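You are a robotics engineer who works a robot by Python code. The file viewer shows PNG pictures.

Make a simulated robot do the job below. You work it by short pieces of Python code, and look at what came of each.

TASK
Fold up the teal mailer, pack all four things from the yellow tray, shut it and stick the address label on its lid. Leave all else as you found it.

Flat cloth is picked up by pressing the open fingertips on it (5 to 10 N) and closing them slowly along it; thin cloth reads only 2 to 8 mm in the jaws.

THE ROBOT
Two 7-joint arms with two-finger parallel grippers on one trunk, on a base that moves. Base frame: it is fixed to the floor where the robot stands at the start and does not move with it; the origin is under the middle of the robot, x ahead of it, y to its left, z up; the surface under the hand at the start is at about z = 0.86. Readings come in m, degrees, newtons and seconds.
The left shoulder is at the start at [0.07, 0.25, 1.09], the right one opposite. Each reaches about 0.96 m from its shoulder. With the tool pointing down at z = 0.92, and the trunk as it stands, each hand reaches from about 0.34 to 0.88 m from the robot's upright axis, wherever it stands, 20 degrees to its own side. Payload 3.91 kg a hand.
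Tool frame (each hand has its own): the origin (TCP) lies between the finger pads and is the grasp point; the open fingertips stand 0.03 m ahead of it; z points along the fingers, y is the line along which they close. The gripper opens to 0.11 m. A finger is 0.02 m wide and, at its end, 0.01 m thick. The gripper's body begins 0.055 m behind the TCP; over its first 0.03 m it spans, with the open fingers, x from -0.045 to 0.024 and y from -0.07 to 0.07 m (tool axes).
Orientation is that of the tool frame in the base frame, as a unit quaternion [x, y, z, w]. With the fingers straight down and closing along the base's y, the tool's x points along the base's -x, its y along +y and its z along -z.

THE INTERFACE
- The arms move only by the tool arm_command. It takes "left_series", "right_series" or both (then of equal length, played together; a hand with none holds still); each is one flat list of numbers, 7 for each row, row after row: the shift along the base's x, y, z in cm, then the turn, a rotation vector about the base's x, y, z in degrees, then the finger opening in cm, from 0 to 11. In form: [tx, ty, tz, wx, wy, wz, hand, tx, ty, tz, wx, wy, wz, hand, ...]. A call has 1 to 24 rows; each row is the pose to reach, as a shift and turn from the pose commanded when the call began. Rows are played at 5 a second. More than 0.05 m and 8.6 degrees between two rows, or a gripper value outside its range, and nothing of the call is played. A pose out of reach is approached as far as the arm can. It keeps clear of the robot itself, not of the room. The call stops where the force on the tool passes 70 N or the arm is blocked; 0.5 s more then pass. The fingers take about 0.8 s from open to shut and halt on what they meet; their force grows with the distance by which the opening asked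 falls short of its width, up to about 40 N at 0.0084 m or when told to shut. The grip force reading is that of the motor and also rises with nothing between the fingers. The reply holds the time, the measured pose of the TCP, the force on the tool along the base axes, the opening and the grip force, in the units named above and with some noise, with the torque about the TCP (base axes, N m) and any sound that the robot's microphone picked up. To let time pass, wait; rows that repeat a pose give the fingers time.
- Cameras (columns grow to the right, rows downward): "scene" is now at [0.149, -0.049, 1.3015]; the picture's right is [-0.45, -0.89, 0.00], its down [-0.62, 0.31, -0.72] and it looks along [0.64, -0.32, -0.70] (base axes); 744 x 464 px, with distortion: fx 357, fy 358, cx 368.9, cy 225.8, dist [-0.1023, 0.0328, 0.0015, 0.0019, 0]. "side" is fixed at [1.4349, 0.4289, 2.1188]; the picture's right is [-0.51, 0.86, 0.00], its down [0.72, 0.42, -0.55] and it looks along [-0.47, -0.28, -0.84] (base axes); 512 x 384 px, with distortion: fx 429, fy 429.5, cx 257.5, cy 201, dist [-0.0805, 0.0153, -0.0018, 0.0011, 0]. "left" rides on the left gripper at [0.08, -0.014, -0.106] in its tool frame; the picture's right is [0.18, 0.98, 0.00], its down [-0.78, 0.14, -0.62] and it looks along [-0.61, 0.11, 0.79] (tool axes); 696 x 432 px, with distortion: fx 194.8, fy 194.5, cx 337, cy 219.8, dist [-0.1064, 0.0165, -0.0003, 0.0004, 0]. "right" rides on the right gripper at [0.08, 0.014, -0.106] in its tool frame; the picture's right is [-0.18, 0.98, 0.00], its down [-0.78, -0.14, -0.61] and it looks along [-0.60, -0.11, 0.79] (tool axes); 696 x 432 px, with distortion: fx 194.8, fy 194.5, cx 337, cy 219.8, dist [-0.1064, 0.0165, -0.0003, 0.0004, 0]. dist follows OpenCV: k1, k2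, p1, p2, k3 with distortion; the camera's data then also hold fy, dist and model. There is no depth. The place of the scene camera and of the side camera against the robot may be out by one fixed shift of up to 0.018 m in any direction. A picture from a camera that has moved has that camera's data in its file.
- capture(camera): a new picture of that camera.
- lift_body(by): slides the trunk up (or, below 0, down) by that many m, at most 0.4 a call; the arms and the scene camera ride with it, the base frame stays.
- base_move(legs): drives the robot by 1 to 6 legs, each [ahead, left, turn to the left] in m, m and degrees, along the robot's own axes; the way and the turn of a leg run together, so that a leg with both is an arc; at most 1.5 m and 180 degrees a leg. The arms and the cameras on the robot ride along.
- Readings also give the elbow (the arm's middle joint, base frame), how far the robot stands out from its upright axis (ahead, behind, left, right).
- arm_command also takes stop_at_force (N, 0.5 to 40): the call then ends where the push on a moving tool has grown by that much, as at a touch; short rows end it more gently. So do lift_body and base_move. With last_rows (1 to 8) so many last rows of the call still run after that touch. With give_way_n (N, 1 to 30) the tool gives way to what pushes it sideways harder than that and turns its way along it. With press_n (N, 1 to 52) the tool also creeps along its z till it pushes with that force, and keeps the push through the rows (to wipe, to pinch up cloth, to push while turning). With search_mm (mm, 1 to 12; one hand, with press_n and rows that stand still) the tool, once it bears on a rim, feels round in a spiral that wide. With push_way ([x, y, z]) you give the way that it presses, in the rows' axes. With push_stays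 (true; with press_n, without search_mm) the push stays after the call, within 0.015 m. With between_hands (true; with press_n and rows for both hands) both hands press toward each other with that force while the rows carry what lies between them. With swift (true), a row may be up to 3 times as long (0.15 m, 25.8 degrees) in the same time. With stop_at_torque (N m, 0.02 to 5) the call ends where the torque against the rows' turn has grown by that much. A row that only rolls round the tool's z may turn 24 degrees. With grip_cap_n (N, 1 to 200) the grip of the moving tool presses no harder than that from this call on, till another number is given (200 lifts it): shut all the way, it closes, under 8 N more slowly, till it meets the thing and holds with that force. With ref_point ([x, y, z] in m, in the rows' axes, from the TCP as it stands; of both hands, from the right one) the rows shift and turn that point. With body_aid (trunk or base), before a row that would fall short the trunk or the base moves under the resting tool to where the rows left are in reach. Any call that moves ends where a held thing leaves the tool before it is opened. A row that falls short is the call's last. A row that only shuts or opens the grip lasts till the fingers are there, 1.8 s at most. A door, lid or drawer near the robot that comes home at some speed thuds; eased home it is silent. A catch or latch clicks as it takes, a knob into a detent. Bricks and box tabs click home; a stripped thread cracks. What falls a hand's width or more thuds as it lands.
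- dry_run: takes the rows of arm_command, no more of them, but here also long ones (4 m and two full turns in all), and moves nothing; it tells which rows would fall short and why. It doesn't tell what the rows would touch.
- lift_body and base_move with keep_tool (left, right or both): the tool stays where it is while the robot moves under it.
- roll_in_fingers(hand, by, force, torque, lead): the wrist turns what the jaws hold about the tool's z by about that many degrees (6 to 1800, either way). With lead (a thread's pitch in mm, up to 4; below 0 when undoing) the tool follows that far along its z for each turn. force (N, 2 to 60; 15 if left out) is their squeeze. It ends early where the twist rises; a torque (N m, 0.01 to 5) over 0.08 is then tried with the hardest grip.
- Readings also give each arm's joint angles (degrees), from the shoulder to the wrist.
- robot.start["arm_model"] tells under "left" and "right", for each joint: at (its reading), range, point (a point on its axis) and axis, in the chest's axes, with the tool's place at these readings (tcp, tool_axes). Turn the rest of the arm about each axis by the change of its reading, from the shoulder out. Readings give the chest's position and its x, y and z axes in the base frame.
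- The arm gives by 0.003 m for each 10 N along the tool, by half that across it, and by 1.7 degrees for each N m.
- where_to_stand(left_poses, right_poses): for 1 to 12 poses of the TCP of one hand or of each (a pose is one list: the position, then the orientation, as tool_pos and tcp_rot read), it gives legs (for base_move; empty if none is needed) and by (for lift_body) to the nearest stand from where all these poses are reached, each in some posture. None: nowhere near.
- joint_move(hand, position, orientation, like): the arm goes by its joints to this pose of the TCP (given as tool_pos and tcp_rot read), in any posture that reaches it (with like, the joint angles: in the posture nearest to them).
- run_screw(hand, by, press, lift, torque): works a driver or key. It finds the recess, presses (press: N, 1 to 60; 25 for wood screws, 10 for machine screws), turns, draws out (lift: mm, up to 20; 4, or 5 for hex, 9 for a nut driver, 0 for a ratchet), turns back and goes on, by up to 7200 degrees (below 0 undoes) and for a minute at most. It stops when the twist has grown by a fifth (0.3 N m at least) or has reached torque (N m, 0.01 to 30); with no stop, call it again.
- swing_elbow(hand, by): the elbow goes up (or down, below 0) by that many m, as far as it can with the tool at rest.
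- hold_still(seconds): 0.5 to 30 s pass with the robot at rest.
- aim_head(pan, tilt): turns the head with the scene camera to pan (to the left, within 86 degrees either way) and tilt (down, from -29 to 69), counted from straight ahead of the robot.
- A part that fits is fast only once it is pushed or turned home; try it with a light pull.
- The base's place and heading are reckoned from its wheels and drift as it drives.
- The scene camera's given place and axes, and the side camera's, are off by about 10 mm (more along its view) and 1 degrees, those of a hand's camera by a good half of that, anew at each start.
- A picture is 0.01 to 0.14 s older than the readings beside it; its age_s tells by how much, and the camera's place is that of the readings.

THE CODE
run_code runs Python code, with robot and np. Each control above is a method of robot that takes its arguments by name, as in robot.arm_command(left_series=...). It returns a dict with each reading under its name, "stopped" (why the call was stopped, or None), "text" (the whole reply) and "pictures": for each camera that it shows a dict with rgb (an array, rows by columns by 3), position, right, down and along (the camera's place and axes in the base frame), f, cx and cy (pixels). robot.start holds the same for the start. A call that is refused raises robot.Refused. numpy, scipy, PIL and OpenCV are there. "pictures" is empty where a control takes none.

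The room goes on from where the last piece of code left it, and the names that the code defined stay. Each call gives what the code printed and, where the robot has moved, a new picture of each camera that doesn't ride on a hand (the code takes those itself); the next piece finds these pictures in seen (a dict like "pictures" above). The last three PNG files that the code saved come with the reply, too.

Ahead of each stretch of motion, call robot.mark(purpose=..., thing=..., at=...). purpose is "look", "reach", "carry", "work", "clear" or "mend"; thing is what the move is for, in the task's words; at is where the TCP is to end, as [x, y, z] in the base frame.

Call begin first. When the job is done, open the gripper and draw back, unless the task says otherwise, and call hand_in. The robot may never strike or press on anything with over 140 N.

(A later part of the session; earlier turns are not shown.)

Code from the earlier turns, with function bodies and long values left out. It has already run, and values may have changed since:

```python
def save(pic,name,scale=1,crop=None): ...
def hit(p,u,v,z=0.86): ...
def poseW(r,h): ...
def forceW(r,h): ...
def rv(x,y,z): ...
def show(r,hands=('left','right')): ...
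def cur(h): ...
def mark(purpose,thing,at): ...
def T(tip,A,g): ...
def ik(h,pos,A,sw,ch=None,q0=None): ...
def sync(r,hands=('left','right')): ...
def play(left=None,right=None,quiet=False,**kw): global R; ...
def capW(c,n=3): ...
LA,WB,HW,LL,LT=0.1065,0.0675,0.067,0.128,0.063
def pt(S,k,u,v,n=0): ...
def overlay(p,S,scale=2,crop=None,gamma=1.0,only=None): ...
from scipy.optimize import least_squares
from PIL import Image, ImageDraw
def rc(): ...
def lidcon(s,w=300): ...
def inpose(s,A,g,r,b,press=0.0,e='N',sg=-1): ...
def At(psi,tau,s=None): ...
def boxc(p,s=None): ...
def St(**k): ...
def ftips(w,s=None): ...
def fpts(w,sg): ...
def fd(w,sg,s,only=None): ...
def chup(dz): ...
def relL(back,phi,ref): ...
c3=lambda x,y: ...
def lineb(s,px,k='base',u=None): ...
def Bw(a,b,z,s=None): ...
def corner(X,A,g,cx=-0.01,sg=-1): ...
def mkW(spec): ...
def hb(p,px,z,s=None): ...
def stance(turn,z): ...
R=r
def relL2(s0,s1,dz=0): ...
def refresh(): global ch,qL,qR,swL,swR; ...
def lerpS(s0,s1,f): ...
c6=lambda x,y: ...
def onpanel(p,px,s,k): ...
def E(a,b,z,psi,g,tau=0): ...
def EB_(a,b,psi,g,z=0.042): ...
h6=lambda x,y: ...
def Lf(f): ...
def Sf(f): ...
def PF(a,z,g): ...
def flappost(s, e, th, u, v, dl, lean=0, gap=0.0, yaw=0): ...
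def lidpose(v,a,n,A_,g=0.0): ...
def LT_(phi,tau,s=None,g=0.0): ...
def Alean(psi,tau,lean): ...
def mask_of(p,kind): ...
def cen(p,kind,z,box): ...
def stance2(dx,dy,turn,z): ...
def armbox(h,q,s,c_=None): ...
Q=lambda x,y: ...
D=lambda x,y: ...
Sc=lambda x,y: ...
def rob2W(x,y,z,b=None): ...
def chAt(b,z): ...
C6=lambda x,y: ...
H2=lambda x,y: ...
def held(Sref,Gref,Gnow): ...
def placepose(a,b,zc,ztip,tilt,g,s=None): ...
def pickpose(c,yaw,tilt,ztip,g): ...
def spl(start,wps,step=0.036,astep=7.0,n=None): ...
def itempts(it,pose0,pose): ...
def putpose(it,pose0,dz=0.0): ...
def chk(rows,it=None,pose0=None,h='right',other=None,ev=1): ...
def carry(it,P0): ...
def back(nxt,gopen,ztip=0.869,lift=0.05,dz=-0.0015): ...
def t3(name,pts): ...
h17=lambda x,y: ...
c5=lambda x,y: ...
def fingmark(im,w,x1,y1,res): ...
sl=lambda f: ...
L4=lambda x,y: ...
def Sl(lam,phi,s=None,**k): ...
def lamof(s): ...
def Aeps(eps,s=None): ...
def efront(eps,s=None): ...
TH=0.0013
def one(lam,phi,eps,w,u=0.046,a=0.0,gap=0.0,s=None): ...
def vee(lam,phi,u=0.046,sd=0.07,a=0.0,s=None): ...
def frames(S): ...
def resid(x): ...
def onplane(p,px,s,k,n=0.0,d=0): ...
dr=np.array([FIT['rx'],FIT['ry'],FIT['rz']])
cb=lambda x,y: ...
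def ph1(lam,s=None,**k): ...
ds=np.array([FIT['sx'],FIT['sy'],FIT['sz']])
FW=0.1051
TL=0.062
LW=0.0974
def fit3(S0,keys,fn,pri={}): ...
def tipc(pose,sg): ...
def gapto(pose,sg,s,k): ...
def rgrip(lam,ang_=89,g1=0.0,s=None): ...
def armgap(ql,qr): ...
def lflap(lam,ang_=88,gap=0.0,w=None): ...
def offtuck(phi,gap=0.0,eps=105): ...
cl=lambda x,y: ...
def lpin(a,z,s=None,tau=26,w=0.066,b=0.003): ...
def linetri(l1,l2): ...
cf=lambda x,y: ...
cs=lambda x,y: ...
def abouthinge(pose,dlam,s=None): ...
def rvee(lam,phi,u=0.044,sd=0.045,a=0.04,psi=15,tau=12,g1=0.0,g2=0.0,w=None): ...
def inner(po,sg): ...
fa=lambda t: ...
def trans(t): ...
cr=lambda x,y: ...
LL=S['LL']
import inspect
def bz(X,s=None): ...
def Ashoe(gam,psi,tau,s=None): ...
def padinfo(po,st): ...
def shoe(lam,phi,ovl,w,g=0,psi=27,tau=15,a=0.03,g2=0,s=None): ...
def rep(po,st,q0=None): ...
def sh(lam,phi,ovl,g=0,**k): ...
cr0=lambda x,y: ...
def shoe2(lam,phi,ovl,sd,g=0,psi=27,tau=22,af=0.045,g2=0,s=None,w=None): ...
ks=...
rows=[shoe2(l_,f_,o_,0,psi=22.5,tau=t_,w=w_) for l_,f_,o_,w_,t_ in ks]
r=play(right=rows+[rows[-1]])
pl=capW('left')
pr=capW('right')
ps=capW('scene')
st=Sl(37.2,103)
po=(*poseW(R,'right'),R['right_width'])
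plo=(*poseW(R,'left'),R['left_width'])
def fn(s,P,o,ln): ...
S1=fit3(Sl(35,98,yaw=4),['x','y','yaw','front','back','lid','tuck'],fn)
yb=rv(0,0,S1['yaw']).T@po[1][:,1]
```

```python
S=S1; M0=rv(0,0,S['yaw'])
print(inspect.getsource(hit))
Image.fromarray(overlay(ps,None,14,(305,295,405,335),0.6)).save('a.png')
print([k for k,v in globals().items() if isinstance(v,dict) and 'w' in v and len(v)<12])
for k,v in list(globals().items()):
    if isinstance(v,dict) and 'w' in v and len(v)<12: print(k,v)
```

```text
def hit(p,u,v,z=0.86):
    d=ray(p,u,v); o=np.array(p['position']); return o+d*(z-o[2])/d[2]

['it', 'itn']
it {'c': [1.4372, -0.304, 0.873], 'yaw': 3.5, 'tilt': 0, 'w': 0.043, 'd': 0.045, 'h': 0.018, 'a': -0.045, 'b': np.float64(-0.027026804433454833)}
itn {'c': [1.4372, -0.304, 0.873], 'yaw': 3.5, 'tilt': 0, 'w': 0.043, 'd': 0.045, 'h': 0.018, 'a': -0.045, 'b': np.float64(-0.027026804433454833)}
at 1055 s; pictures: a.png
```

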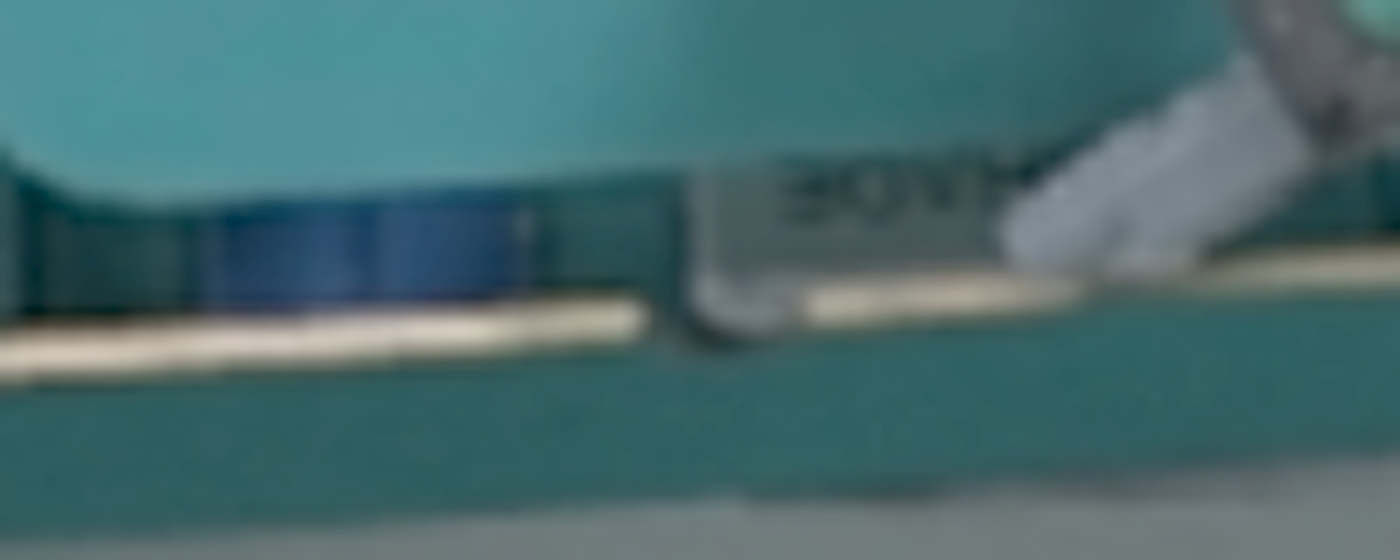

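```python
c14=lambda x,y:(305+(x+.5)/14-.5,295+(y+.5)/14-.5)
for z in (0.012,0.02,0.03): print(z,boxc(hit(ps,*c14(720,290),S['z']+z)-ds).round(4),boxc(hit(ps,*c14(740,335),S['z']+0.003)-ds).round(4))
def lower(lam,E,w,af,psi=21,tau=26,g2=0):
    st=Sl(lam,95)
    def f(x):
        po=T(x[:3],Ashoe(x[3],psi,tau,st),w); pi=padinfo(po,st)
        return np.r_[(gapto(po,-1,st,'lid')[0]-g2)*100,(pi[3]-np.array(E))*100,(boxc(inner(po,1),st)[0]-af)*100]
    x=least_squares(f,np.r_[Bw(0.02,-0.02,0.09),15.],x_scale=[.01,.01,.01,5]).x
    return T(x[:3],Ashoe(x[3],psi,tau,st),w)
def phiE(lam,po):
    from scipy.optimize import brentq
    def f(ph):
        st=Sl(lam,ph); pi=padinfo(po,st)
        return pi[0] if pi[1]>0 else gapto(po,1,st,'tuck')[0]
    return brentq(f,70,125)
ks=[(35,(-0.0603,0.076),0.0915,0.040),(33.5,(-0.0597,0.0753),0.0915,0.036),(32,(-0.0593,0.0748),0.0915,0.032),(30.5,(-0.059,0.0746),0.0915,0.028),(28.5,(-0.059,0.0746),0.0915,0.025),(26.5,(-0.059,0.0746),0.088,0.023),(24.5,(-0.059,0.0746),0.0845,0.022),(22.5,(-0.0595,0.0746),0.081,0.022),(20.5,(-0.060,0.0746),0.0775,0.022),(19,(-0.0605,0.0746),0.074,0.022)]
rows=[lower(*k) for k in ks]; ql=np.array(R['left_joint angles'],float)
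for k,w_ in zip(ks,rows):
    q=rep(w_,Sl(k[0],phiE(k[0],w_))); print('    armgap',armgap(ql,q))
```

```text
0.012 [ 0.001  -0.0435  0.0117] [ 0.0034 -0.0463  0.0027]
0.02 [ 0.0009 -0.0475  0.0197] [ 0.0034 -0.0463  0.0027]
0.03 [ 0.0007 -0.0524  0.0297] [ 0.0034 -0.0463  0.0027]
lam 35 phi 99 tip[-0.061   0.0856] gap -0.0000 ovl 0.0103 lever 54 E[-0.0603  0.076 ] zlow 0.0731 sd 0.054 a_r -0.001 a_f 0.040 z[-0.42  0.13 -0.9 ] q[  78.   32. -105.  113. -115.   49.  148.] e0.00
    armgap 0.121
lam 34 phi 101 tip[-0.0595  0.0813] gap -0.0000 ovl 0.0065 lever 59 E[-0.0597  0.0753] zlow 0.0727 sd 0.068 a_r 0.011 a_f 0.036 z[-0.42  0.1  -0.9 ] q[  78.   31. -105.  111. -111.   49.  146.] e0.00
    armgap 0.116
lam 32 phi 103 tip[-0.0584  0.0773] gap -0.0000 ovl 0.0029 lever 64 E[-0.0593  0.0748] zlow 0.0724 sd 0.070 a_r 0.007 a_f 0.032 z[-0.42  0.08 -0.91] q[  79.   30. -105.  110. -109.   49.  145.] e0.00
    armgap 0.111
lam 30 phi 103 tip[-0.0579  0.0736] gap -0.0002 ovl -0.0006 lever 67 E[-0.059   0.0746] zlow 0.0724 sd 0.072 a_r 0.003 a_f 0.028 z[-0.41  0.06 -0.91] q[  79.   29. -105.  109. -107.   49.  144.] e0.00
    armgap 0.106
lam 28 phi 102 tip[-0.0592  0.0694] gap -0.0017 ovl -0.0048 lever 70 E[-0.059   0.0746] zlow 0.0726 sd 0.074 a_r 0.000 a_f 0.025 z[-0.41  0.03 -0.91] q[  79.   29. -105.  108. -104.   50.  142.] e0.00
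    armgap 0.103
lam 26 phi 101 tip[-0.0603  0.0651] gap -0.0031 ovl -0.0090 lever 71 E[-0.059   0.0746] zlow 0.0726 sd 0.072 a_r -0.001 a_f 0.023 z[-0.41  0.03 -0.91] q[  79.   29. -105.  108. -104.   50.  143.] e0.00
    armgap 0.101
lam 24 phi 100 tip[-0.0612  0.0607] gap -0.0043 ovl -0.0133 lever 72 E[-0.059   0.0746] zlow 0.0726 sd 0.069 a_r -0.000 a_f 0.022 z[-0.41  0.03 -0.91] q[  79.   29. -105.  108. -104.   50.  143.] e0.00
    armgap 0.101
lam 22 phi 99 tip[-0.0627  0.0564] gap -0.0056 ovl -0.0175 lever 72 E[-0.0595  0.0746] zlow 0.0726 sd 0.066 a_r 0.001 a_f 0.022 z[-0.41  0.03 -0.91] q[  78.   29. -105.  108. -105.   50.  143.] e0.00
    armgap 0.102
lam 20 phi 97 tip[-0.0642  0.0522] gap -0.0068 ovl -0.0217 lever 73 E[-0.06    0.0746] zlow 0.0726 sd 0.063 a_r 0.002 a_f 0.022 z[-0.41  0.03 -0.91] q[  78.   29. -105.  109. -105.   50.  143.] e0.00
    armgap 0.103
lam 19 phi 95 tip[-0.0656  0.049 ] gap -0.0079 ovl -0.0248 lever 72 E[-0.0605  0.0746] zlow 0.0726 sd 0.060 a_r 0.003 a_f 0.022 z[-0.41  0.03 -0.91] q[  78.   29. -105.  109. -105.   50.  144.] e0.00
    armgap 0.104
at 1055 s; pictures: none, as the robot has not moved
```

```python
mark('work','lid of the teal mailer',rows[-1][0])
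r=play(right=rows+[rows[-1]])
show(r,('left',))
pl=capW('left'); pr=capW('right'); ps=capW('scene')
st=Sl(19,95)
Image.fromarray(overlay(pl,st,4,(190,20,500,320),0.7)).save('a.png'); Image.fromarray(overlay(pr,st,4,(190,0,500,300),0.7)).save('b.png'); save(ps,'c.png',7,crop=(260,205,460,365))
```

```text
t 1057.7 stopped: None
  right tcp [ 1.2393 -0.4647  0.9758] tip [ 1.227  -0.4637  0.9485] z [-0.41  0.03 -0.91] F [-1.9  2.1  2.4] T [ 0.14  0.14 -0.18] w 0.0754 gf 4.0 
     elbow [ 1.66 -0.53  1.27] [81.0, 28.5, -107.5, 110.0, -105.0, 48.2, 145.8]
  >> right joints allow a turn about the tool's z of: [30.0, -320.0]
t 1057.7 stopped: None
  left tcp [ 1.0897 -0.4414  0.9574] tip [ 1.1031 -0.4419  0.9306] z [ 0.45 -0.02 -0.89] F [ 0.3  1.5 12.3] T [ 0.51 -0.15  0.02] w 0.0655 gf 0.6 
     elbow [ 0.7  -0.61  1.25] [73.9, 50.0, -101.2, 109.9, 87.0, -49.1, -36.2]
  >> right joints allow a turn about the tool's z of: [30.0, -320.0]
at 1058 s; pictures: scene, side, a.png, b.png, c.png
```

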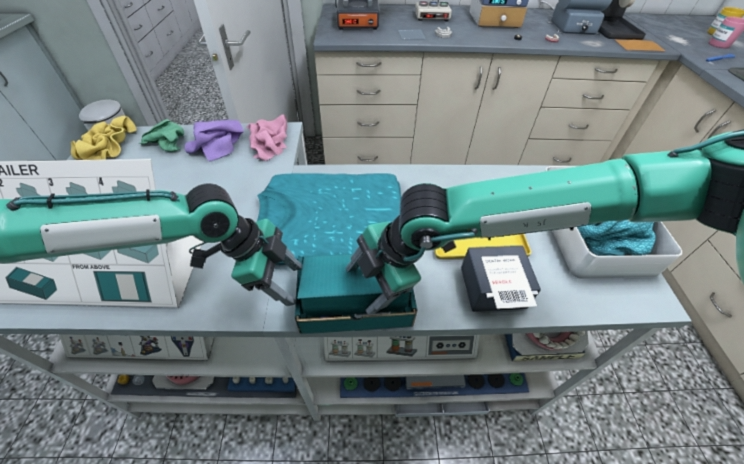

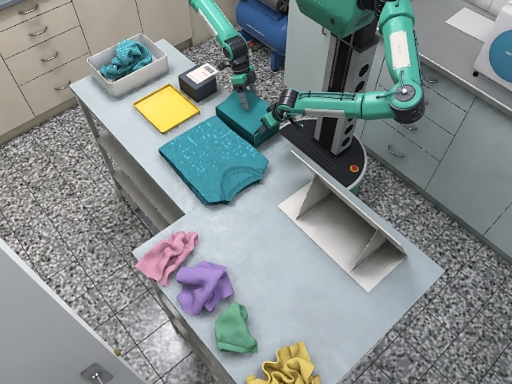

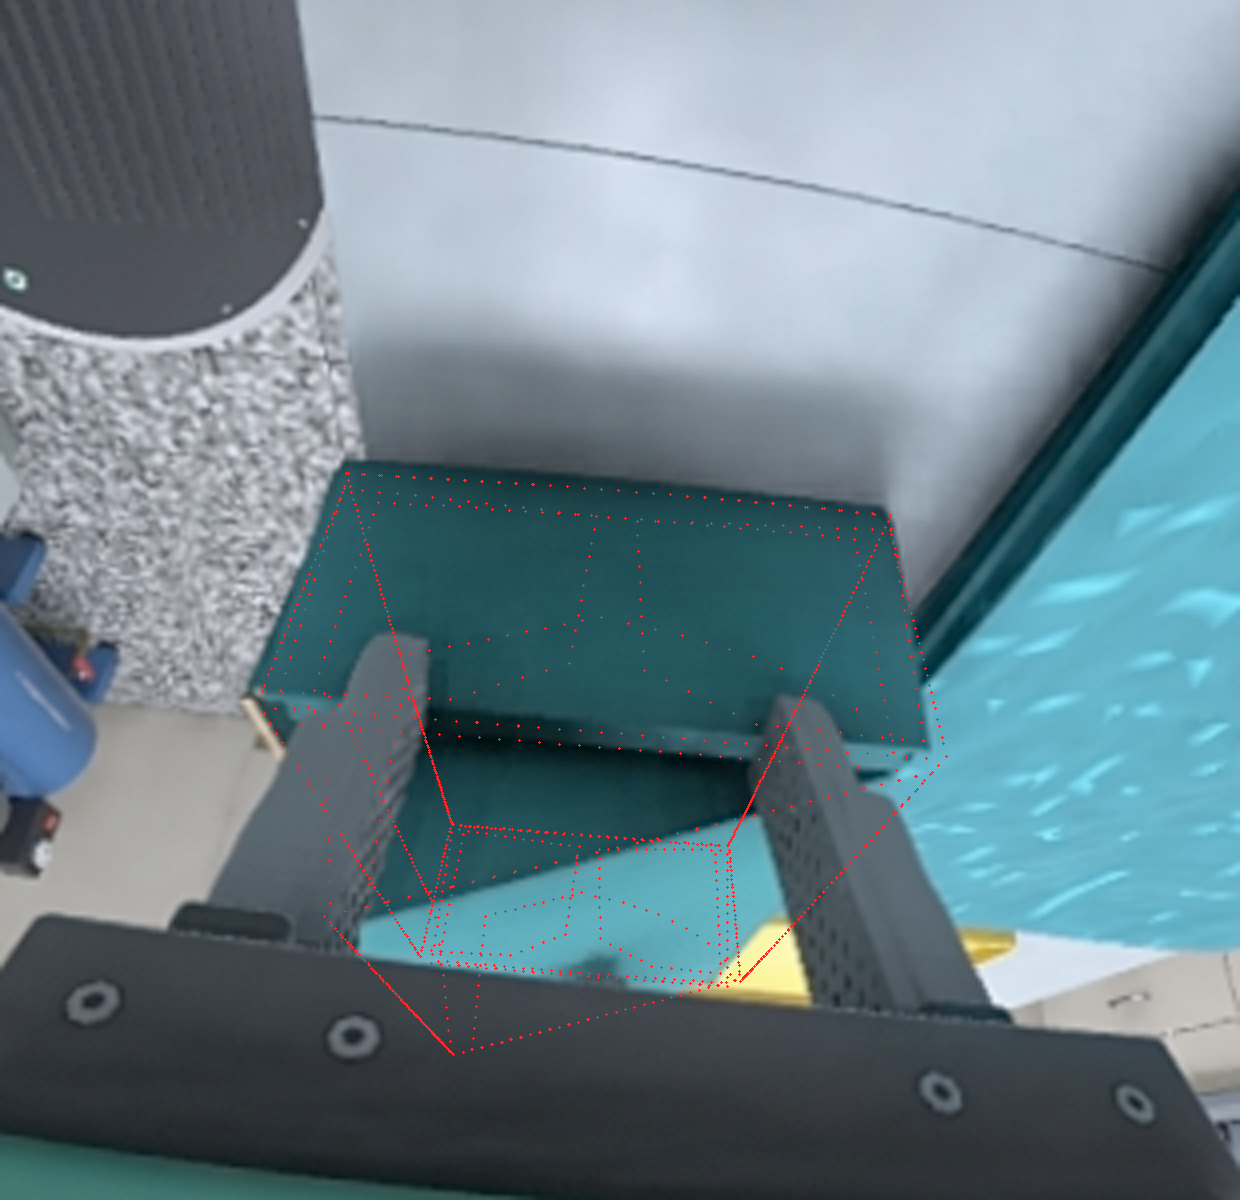

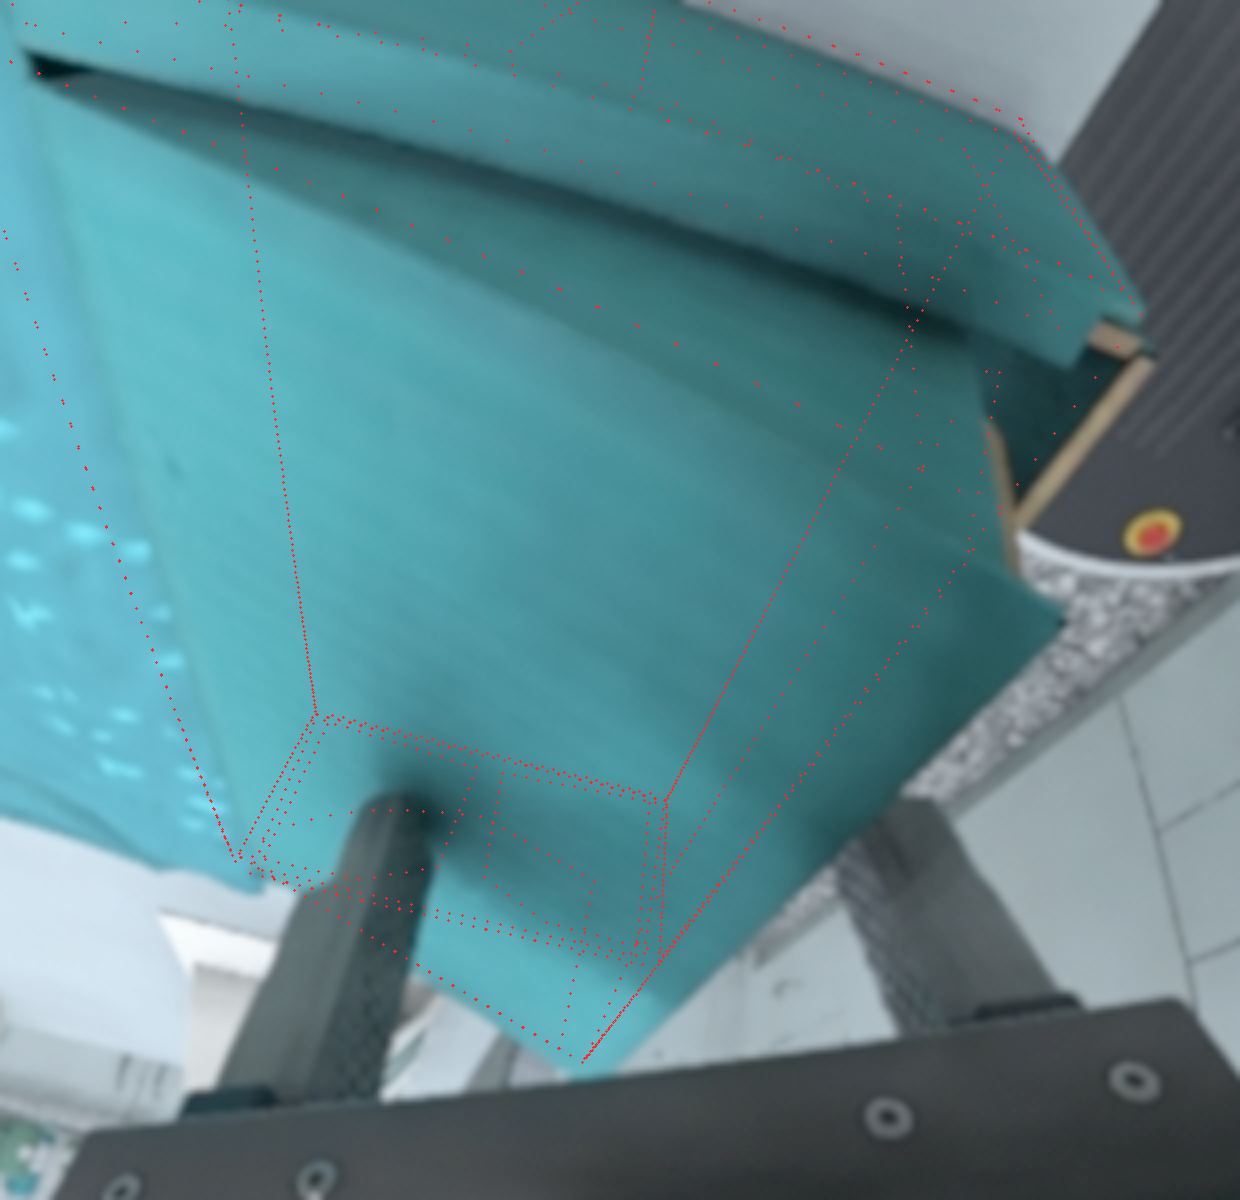

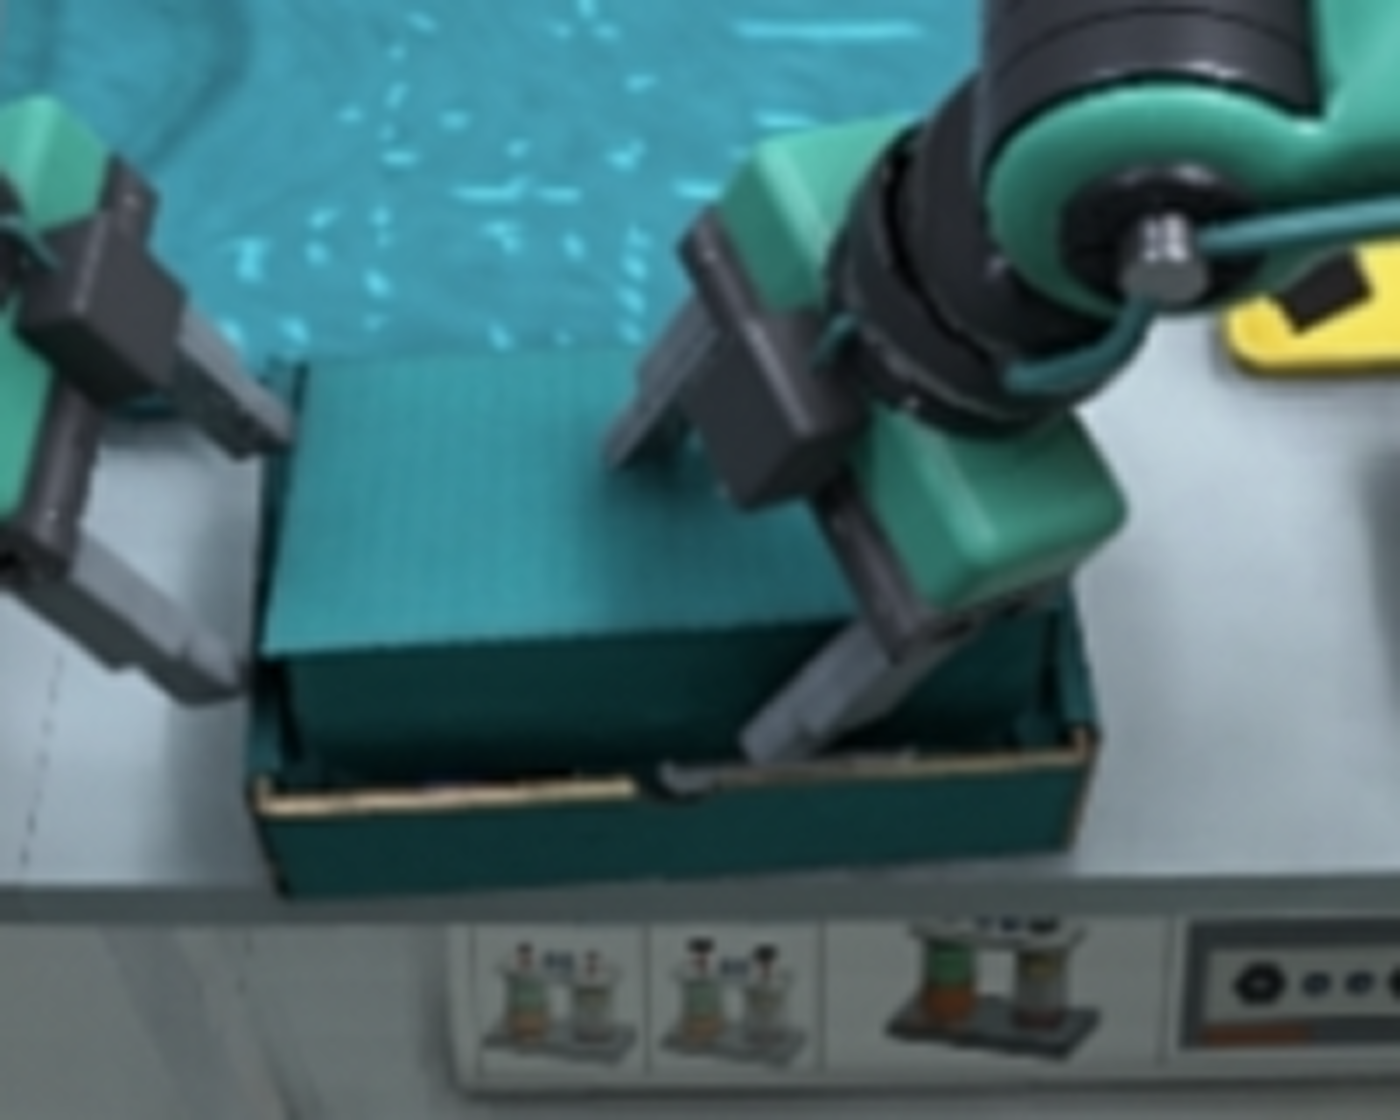

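```python
def fn(s,P,o,ln):
    o(pr,P('base',LA+.001,-WB-.001),cr0(1025,135),.5,dr); o(pr,P('front',HW,FW),cr0(1152,358),1,dr)
    o(pr,P('lid',s['LL'],LW+.001,-TH),cr0(1065,620),1,dr)
    for q in ((75,230),(220,770)): ln(pr,P('lid',0,-.1,-TH),P('lid',0,.1,-TH),cr0(*q),1,dr)
    ln(pr,P('lid',LL,-.1,-TH),P('lid',LL,.1,-TH),cr0(680,1008),1,dr)
    o(pl,P('base',-LA,-WB),cf(345,462),.5); o(pl,P('base',-LA,WB),cf(888,510),.5)
    o(pl,P('front',HW,-FW),cf(246,699))
    for q in ((400,912),(750,817)): ln(pl,P('lid',0,-LW,-TH),P('lid',LL,-LW,-TH),cf(*q))
    o(ps,P('lid',s['LL'],-LW,-TH),cs(258,658),.7,ds); o(ps,P('front',HW,-FW),cs(258,808),.7,ds); o(ps,P('front',HW,FW),cs(1090,748),.7,ds)
    for q in ((450,776),): ln(ps,P('tuck',TL,-.09),P('tuck',TL,.09),cs(*q),.7,ds)
S1=fit3(Sl(19,105,back=92),['x','y','yaw','front','back','lid','tuck'],fn)
po=(*poseW(R,'right'),R['right_width'])
rep(po,S1); print(gapto(po,-1,S1,'lid'),gapto(po,1,S1,'tuck'))
print(bz([pt(S1,'front',HW,0,TH),pt(S1,'lid',0,0),pt(S1,'lid',LL,0)],S1))
Image.fromarray(overlay(ps,None,14,(290,270,420,340),0.6)).save('a.png'); Image.fromarray(overlay(pr,S1,4,(170,0,500,300),0.7)).save('b.png')
```

```text
{'x': 1.2129, 'y': -0.4348, 'yaw': 3.6452, 'front': 84.5019, 'back': 92.5327, 'lid': 65.5037, 'tuck': 107.0034} lam 22.0
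[ 0.7  1.7 -0.1 -0.9  1.2 -0.5  2.1 -1.4 -0.4  0.1 -0.2  1.3 -0.3 -0.1
 -2.4  0.8 -0.5 -1.  -1.1 -1.3  0.2 -2.1  0.6 -0. ]
lam 22 phi 107 tip[-0.0615  0.0538] gap -0.0043 ovl -0.0215 lever 81 E[-0.0599  0.0756] zlow 0.0737 sd 0.069 a_r 0.006 a_f 0.026 z[-0.41  0.03 -0.91] q[  79.   29. -105.  109. -105.   50.  144.] e0.00
(np.float64(0.0011783763303546018), np.float64(0.061626790873941587), np.float64(0.006422736028159549)) (np.float64(-0.001065138277850602), np.float64(0.040139712621408495), np.float64(0.034011630342277915))
[[-0.0726  0.0668]
 [ 0.0645  0.0669]
 [-0.0562  0.1156]]
at 1058 s; pictures: a.png, b.png
```

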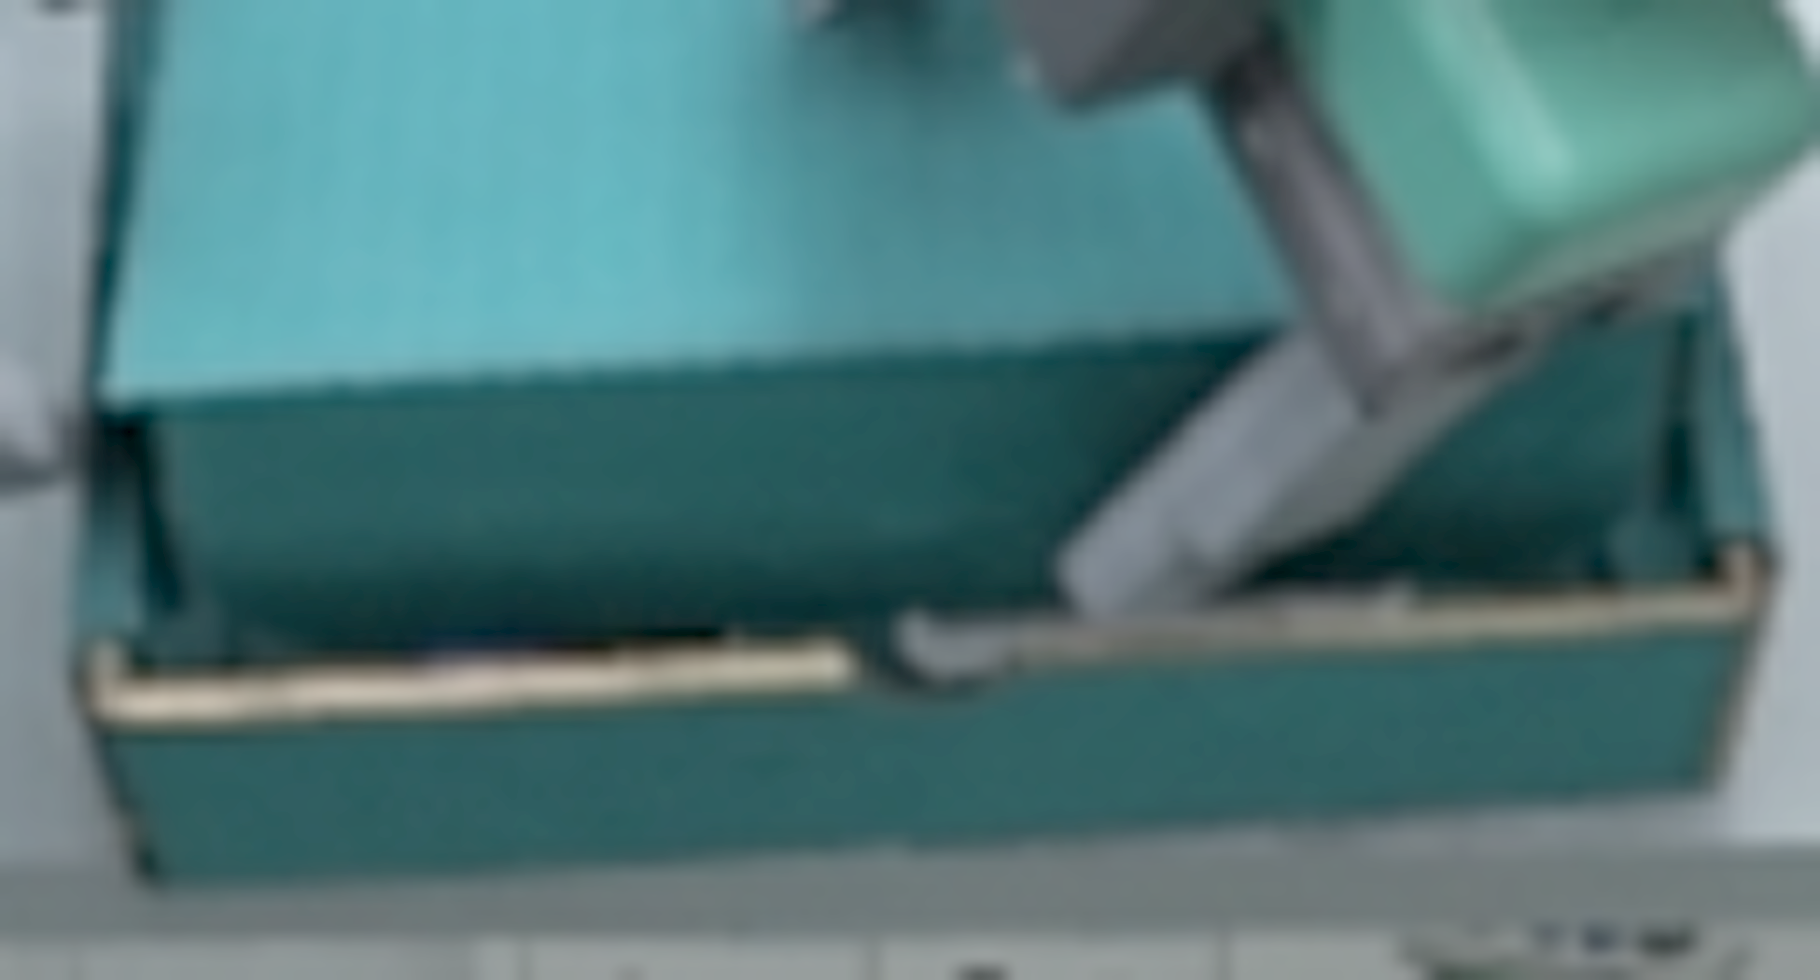

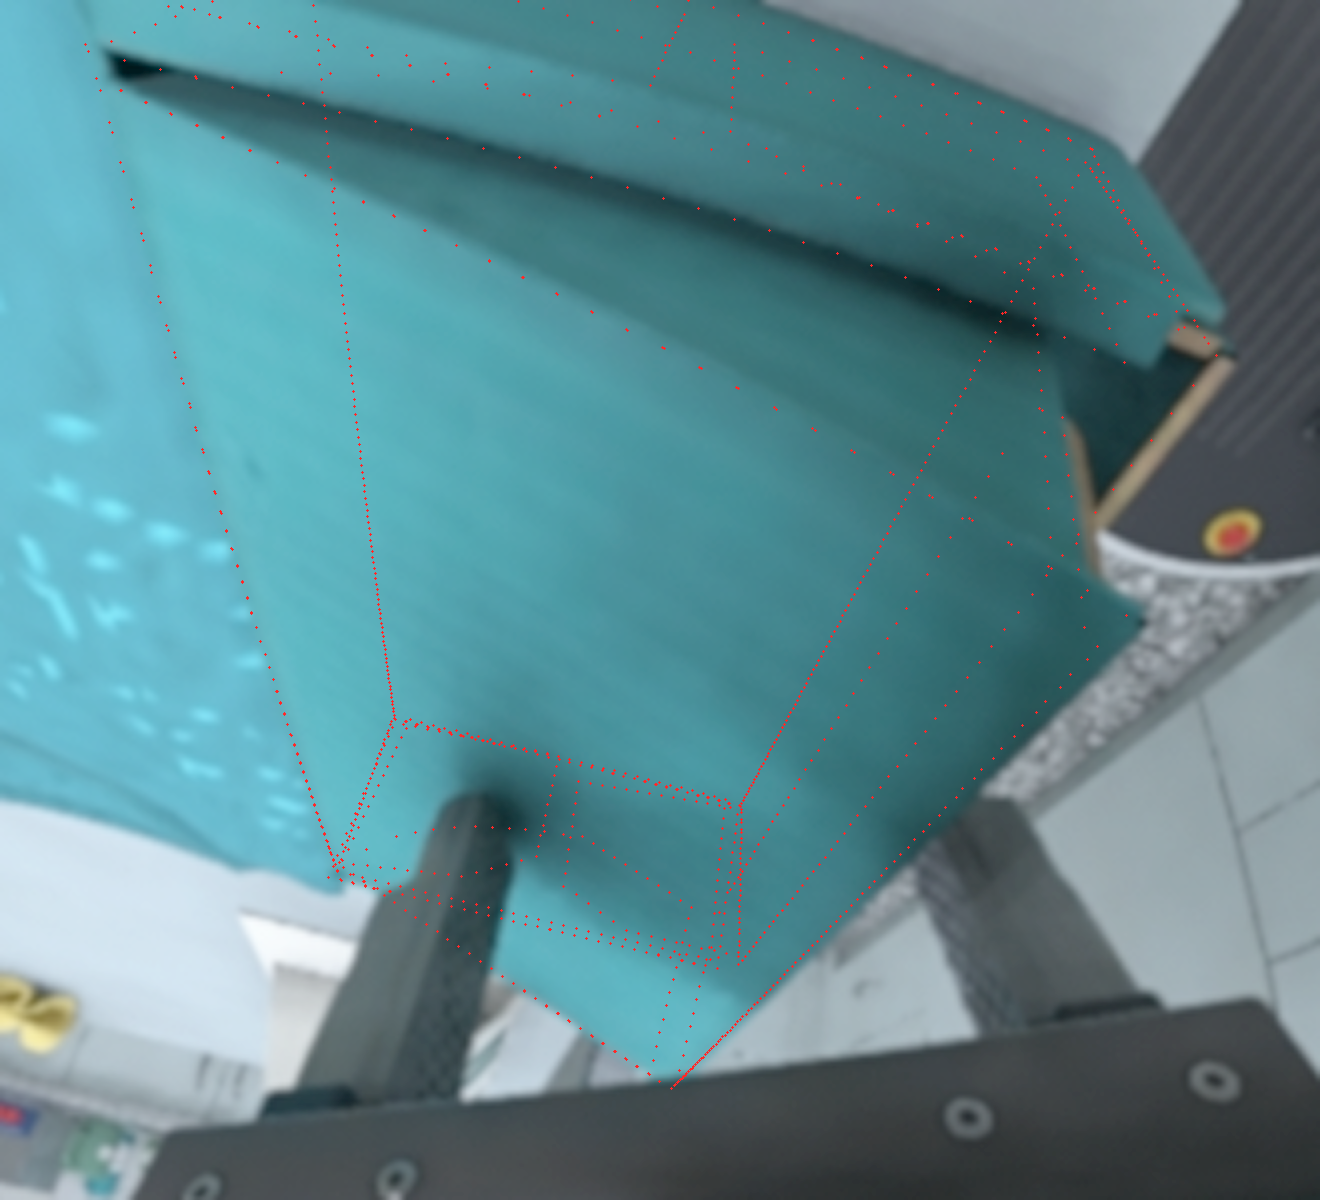

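```python
S=S1; M0=rv(0,0,S['yaw'])
c0=cur('right'); yb=M0.T@c0[1][:,1]; gam0=np.degrees(np.arctan2(-yb[2],-yb[1])); print('gam0',gam0,'psi',np.degrees(np.arcsin(yb[0])), gapto(c0,-1,S,'lid'))
def onlid(lam,back,gam,w,u=0.0625,a=0.0064,psi=21.3,tau=26,g=0):
    st=Sl(lam,95,back=back); A=Ashoe(gam,psi,tau,st); po=T(np.zeros(3),A,w); K=tipc(po,-1)[2]
    po=T(pt(st,'lid',u,a,-TH)-K,A,w); d=gapto(po,-1,st,'lid')[0]; N=frames(st)['lid'][3]
    return (po[0]+N*(d-g),A,w)
print(np.array([boxc(c) for c in tipc(c0,-1)]).round(4))
K=tipc(c0,-1)[2]; o_,U_,V_,N_=frames(S)['lid']; u0=(K-o_)@U_; a0=(K-o_)@V_; print(u0,a0)
ks=[(20.5,92,10.5,0.084),(19,91.3,9,0.095),(17,90.6,7,0.106),(14,90,6,0.106),(10,90,5,0.106),(6,90,4,0.106),(3,90,3.5,0.106),(0.5,90,3,0.106)]
rows=[onlid(*k,u=u0,a=a0) for k in ks]
for w_ in [c0]+rows: print(bz(tipc(w_,1)).max(0).round(4),bz(tipc(w_,1)).min(0).round(4),bz(tipc(w_,-1)).min(0).round(4),ik('right',w_[0],w_[1],5)[0].round(0))
sync(R,('left',)); l0=cur('left'); print(l0)
```

```text
gam0 13.673817699276729 psi 21.5283807040223 (np.float64(-0.0007264206586818276), np.float64(0.06258074297867562), np.float64(0.006836490545629481))
[[-0.009  -0.0013  0.0975]
 [-0.0123  0.0068  0.0995]
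 [ 0.0068  0.0067  0.0909]
 [ 0.0035  0.0148  0.0929]]
0.06258074297867562 0.006836490545629481
[-0.0602  0.0813] [-0.0764  0.0726] [-0.0013  0.0909] [  79.   29. -105.  109. -105.   50.  144.]
[-0.07    0.0829] [-0.0858  0.0743] [-0.0006  0.0901] [  79.   29. -105.  109. -101.   51.  142.]
[-0.0802  0.082 ] [-0.0959  0.0734] [-0.0002  0.0886] [  79.   29. -105.  109.  -99.   51.  141.]
[-0.0907  0.082 ] [-0.1062  0.0735] [0.0002 0.0865] [  78.   29. -105.  108.  -97.   51.  140.]
[-0.0911  0.0807] [-0.1065  0.0722] [0.0001 0.0834] [  78.   29. -105.  108.  -95.   52.  139.]
[-0.0923  0.0783] [-0.1075  0.0698] [-0.0008  0.0791] [  78.   29. -105.  107.  -94.   52.  139.]
[-0.0931  0.0758] [-0.1083  0.0674] [-0.0014  0.0748] [  78.   29. -105.  106.  -93.   52.  138.]
[-0.0935  0.0735] [-0.1086  0.065 ] [-0.0016  0.0716] [  77.   29. -105.  106.  -92.   52.  137.]
[-0.0937  0.0717] [-0.1087  0.0632] [-0.0017  0.0688] [  77.   29. -105.  105.  -92.   52.  137.]
(array([ 1.0896, -0.4419,  0.9525]), array([[-0.8931,  0.0564,  0.4463],
       [ 0.0542,  0.9984, -0.0175],
       [-0.4465,  0.0085, -0.8947]]), 0.066)
at 1058 s; pictures: none, as the robot has not moved
```

```python
ks=[(21,92.2,12,0.080),(20,91.6,10.5,0.087),(18.5,91,9,0.094),(16.5,90.5,7.5,0.101),(14,90,6.5,0.101),(11,90,5.5,0.101),(8,90,4.5,0.101),(5,90,4,0.101),(2.5,90,3.5,0.101),(0.5,90,3,0.101)]
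rows=[onlid(*k,u=u0,a=a0) for k in ks]
lrows=[(l0[0]+np.array(d),l0[1],g) for d,g in (((-0.001,0,0.012),0.066),((-0.004,0.002,0.028),0.060),((-0.006,0.006,0.044),0.052),((-0.007,0.010,0.056),0.044),((-0.007,0.012,0.061),0.036))]
mark('work','lid of the teal mailer',rows[-1][0])
r=play(left=lrows,right=rows[:5])
if not r['stopped'] and np.linalg.norm(forceW(r,'right'))<9:
    r=play(right=rows[5:],stop_at_force=10)
pl=capW('left'); pr=capW('right'); ps=capW('scene')
st=Sl(0.5,90,back=90)
Image.fromarray(overlay(pl,st,4,(190,20,500,320),0.7)).save('a.png'); Image.fromarray(overlay(pr,st,3,(130,0,540,300),0.7)).save('b.png'); save(ps,'c.png',7,crop=(260,205,460,365))
```

```text
t 1059.3 stopped: None
  left tcp [ 1.0821 -0.4313  1.0124] tip [ 1.0951 -0.4324  0.9854] z [ 0.44 -0.04 -0.9 ] F [ 0.8  0.4 -0.8] T [ 0.01 -0.01  0.  ] w 0.0465 gf 0.3 
     elbow [ 0.69 -0.6   1.28] [79.1, 51.4, -98.9, 111.3, 93.1, -55.0, -36.7]
  right tcp [ 1.2454 -0.4753  0.9725] tip [ 1.2332 -0.4776  0.9452] z [-0.41 -0.08 -0.91] F [-1.5  0.1  5. ] T [0.2  0.16 0.05] w 0.101 gf 0.3 
     elbow [ 1.67 -0.53  1.26] [80.0, 29.0, -106.6, 108.3, -95.9, 49.8, 140.7]
  >> left joints allow a turn about the tool's z of: [130.0, -210.0]
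  >> right joints allow a turn about the tool's z of: [30.0, -310.0]
t 1060.6 stopped: None
  right tcp [ 1.2441 -0.4758  0.9592] tip [ 1.2321 -0.48    0.932 ] z [-0.4  -0.14 -0.91] F [ 0.8 -0.5  3. ] T [ 0.14  0.05 -0.02] w 0.1007 gf 0.1 
     elbow [ 1.66 -0.53  1.25] [78.5, 28.2, -106.3, 105.5, -91.5, 50.8, 137.1]
  >> right joints allow a turn about the tool's z of: [30.0, -300.0]
Traceback (most recent call last):
  File "code506", line 10, in <module>
    Image.fromarray(overlay(pl,st,4,(190,20,500,320),0.7)).save('a.png'); Image.fromarray(overlay(pr,st,3,(130,0,540,300),0.7)).save('b.png'); save(ps,'c.png',7,crop=(260,205,460,365))
                    ~~~~~~~^^^^^^^^^^^^^^^^^^^^^^^^^^^^^^
  File "code55", line 43, in overlay
    for u,v in proj(p,X[ok]): cv2.circle(im,(int((u-x0+0.5)*scale),int((v-y0+0.5)*scale)),1,(255,40,40),-1)
               ~~~~^^^^^^^^^
  File "code2", line 16, in proj
    uv,_=cv2.projectPoints(c,np.zeros(3),np.zeros(3),K(p),np.array(p['dist'],float))
                                                     ~^^^
TypeError: 'numpy.ndarray' object is not callable
at 1061 s; pictures: scene, side
```

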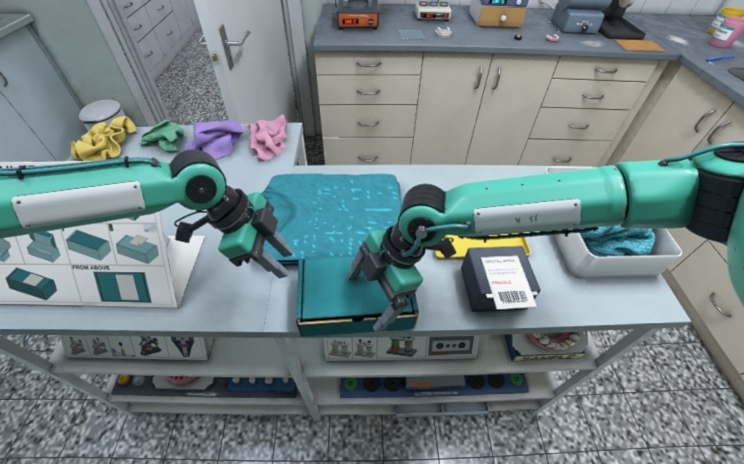

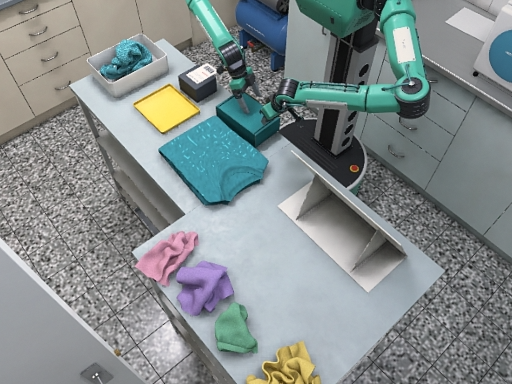

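```python
import linecache
src=linecache.getlines('code2'); L_=[l for l in src if l.startswith('def K(')]; print(L_)
exec(L_[0])
Image.fromarray(overlay(pl,st,4,(190,20,500,320),0.7)).save('a.png'); Image.fromarray(overlay(pr,st,3,(130,0,540,300),0.7)).save('b.png'); save(ps,'c.png',7,crop=(260,205,460,365))
```

```text
["def K(p): return np.array([[p['f'],0,p['cx']],[0,p.get('fy',p['f']),p['cy']],[0,0,1.]])\n"]
at 1061 s; pictures: a.png, b.png, c.png
```

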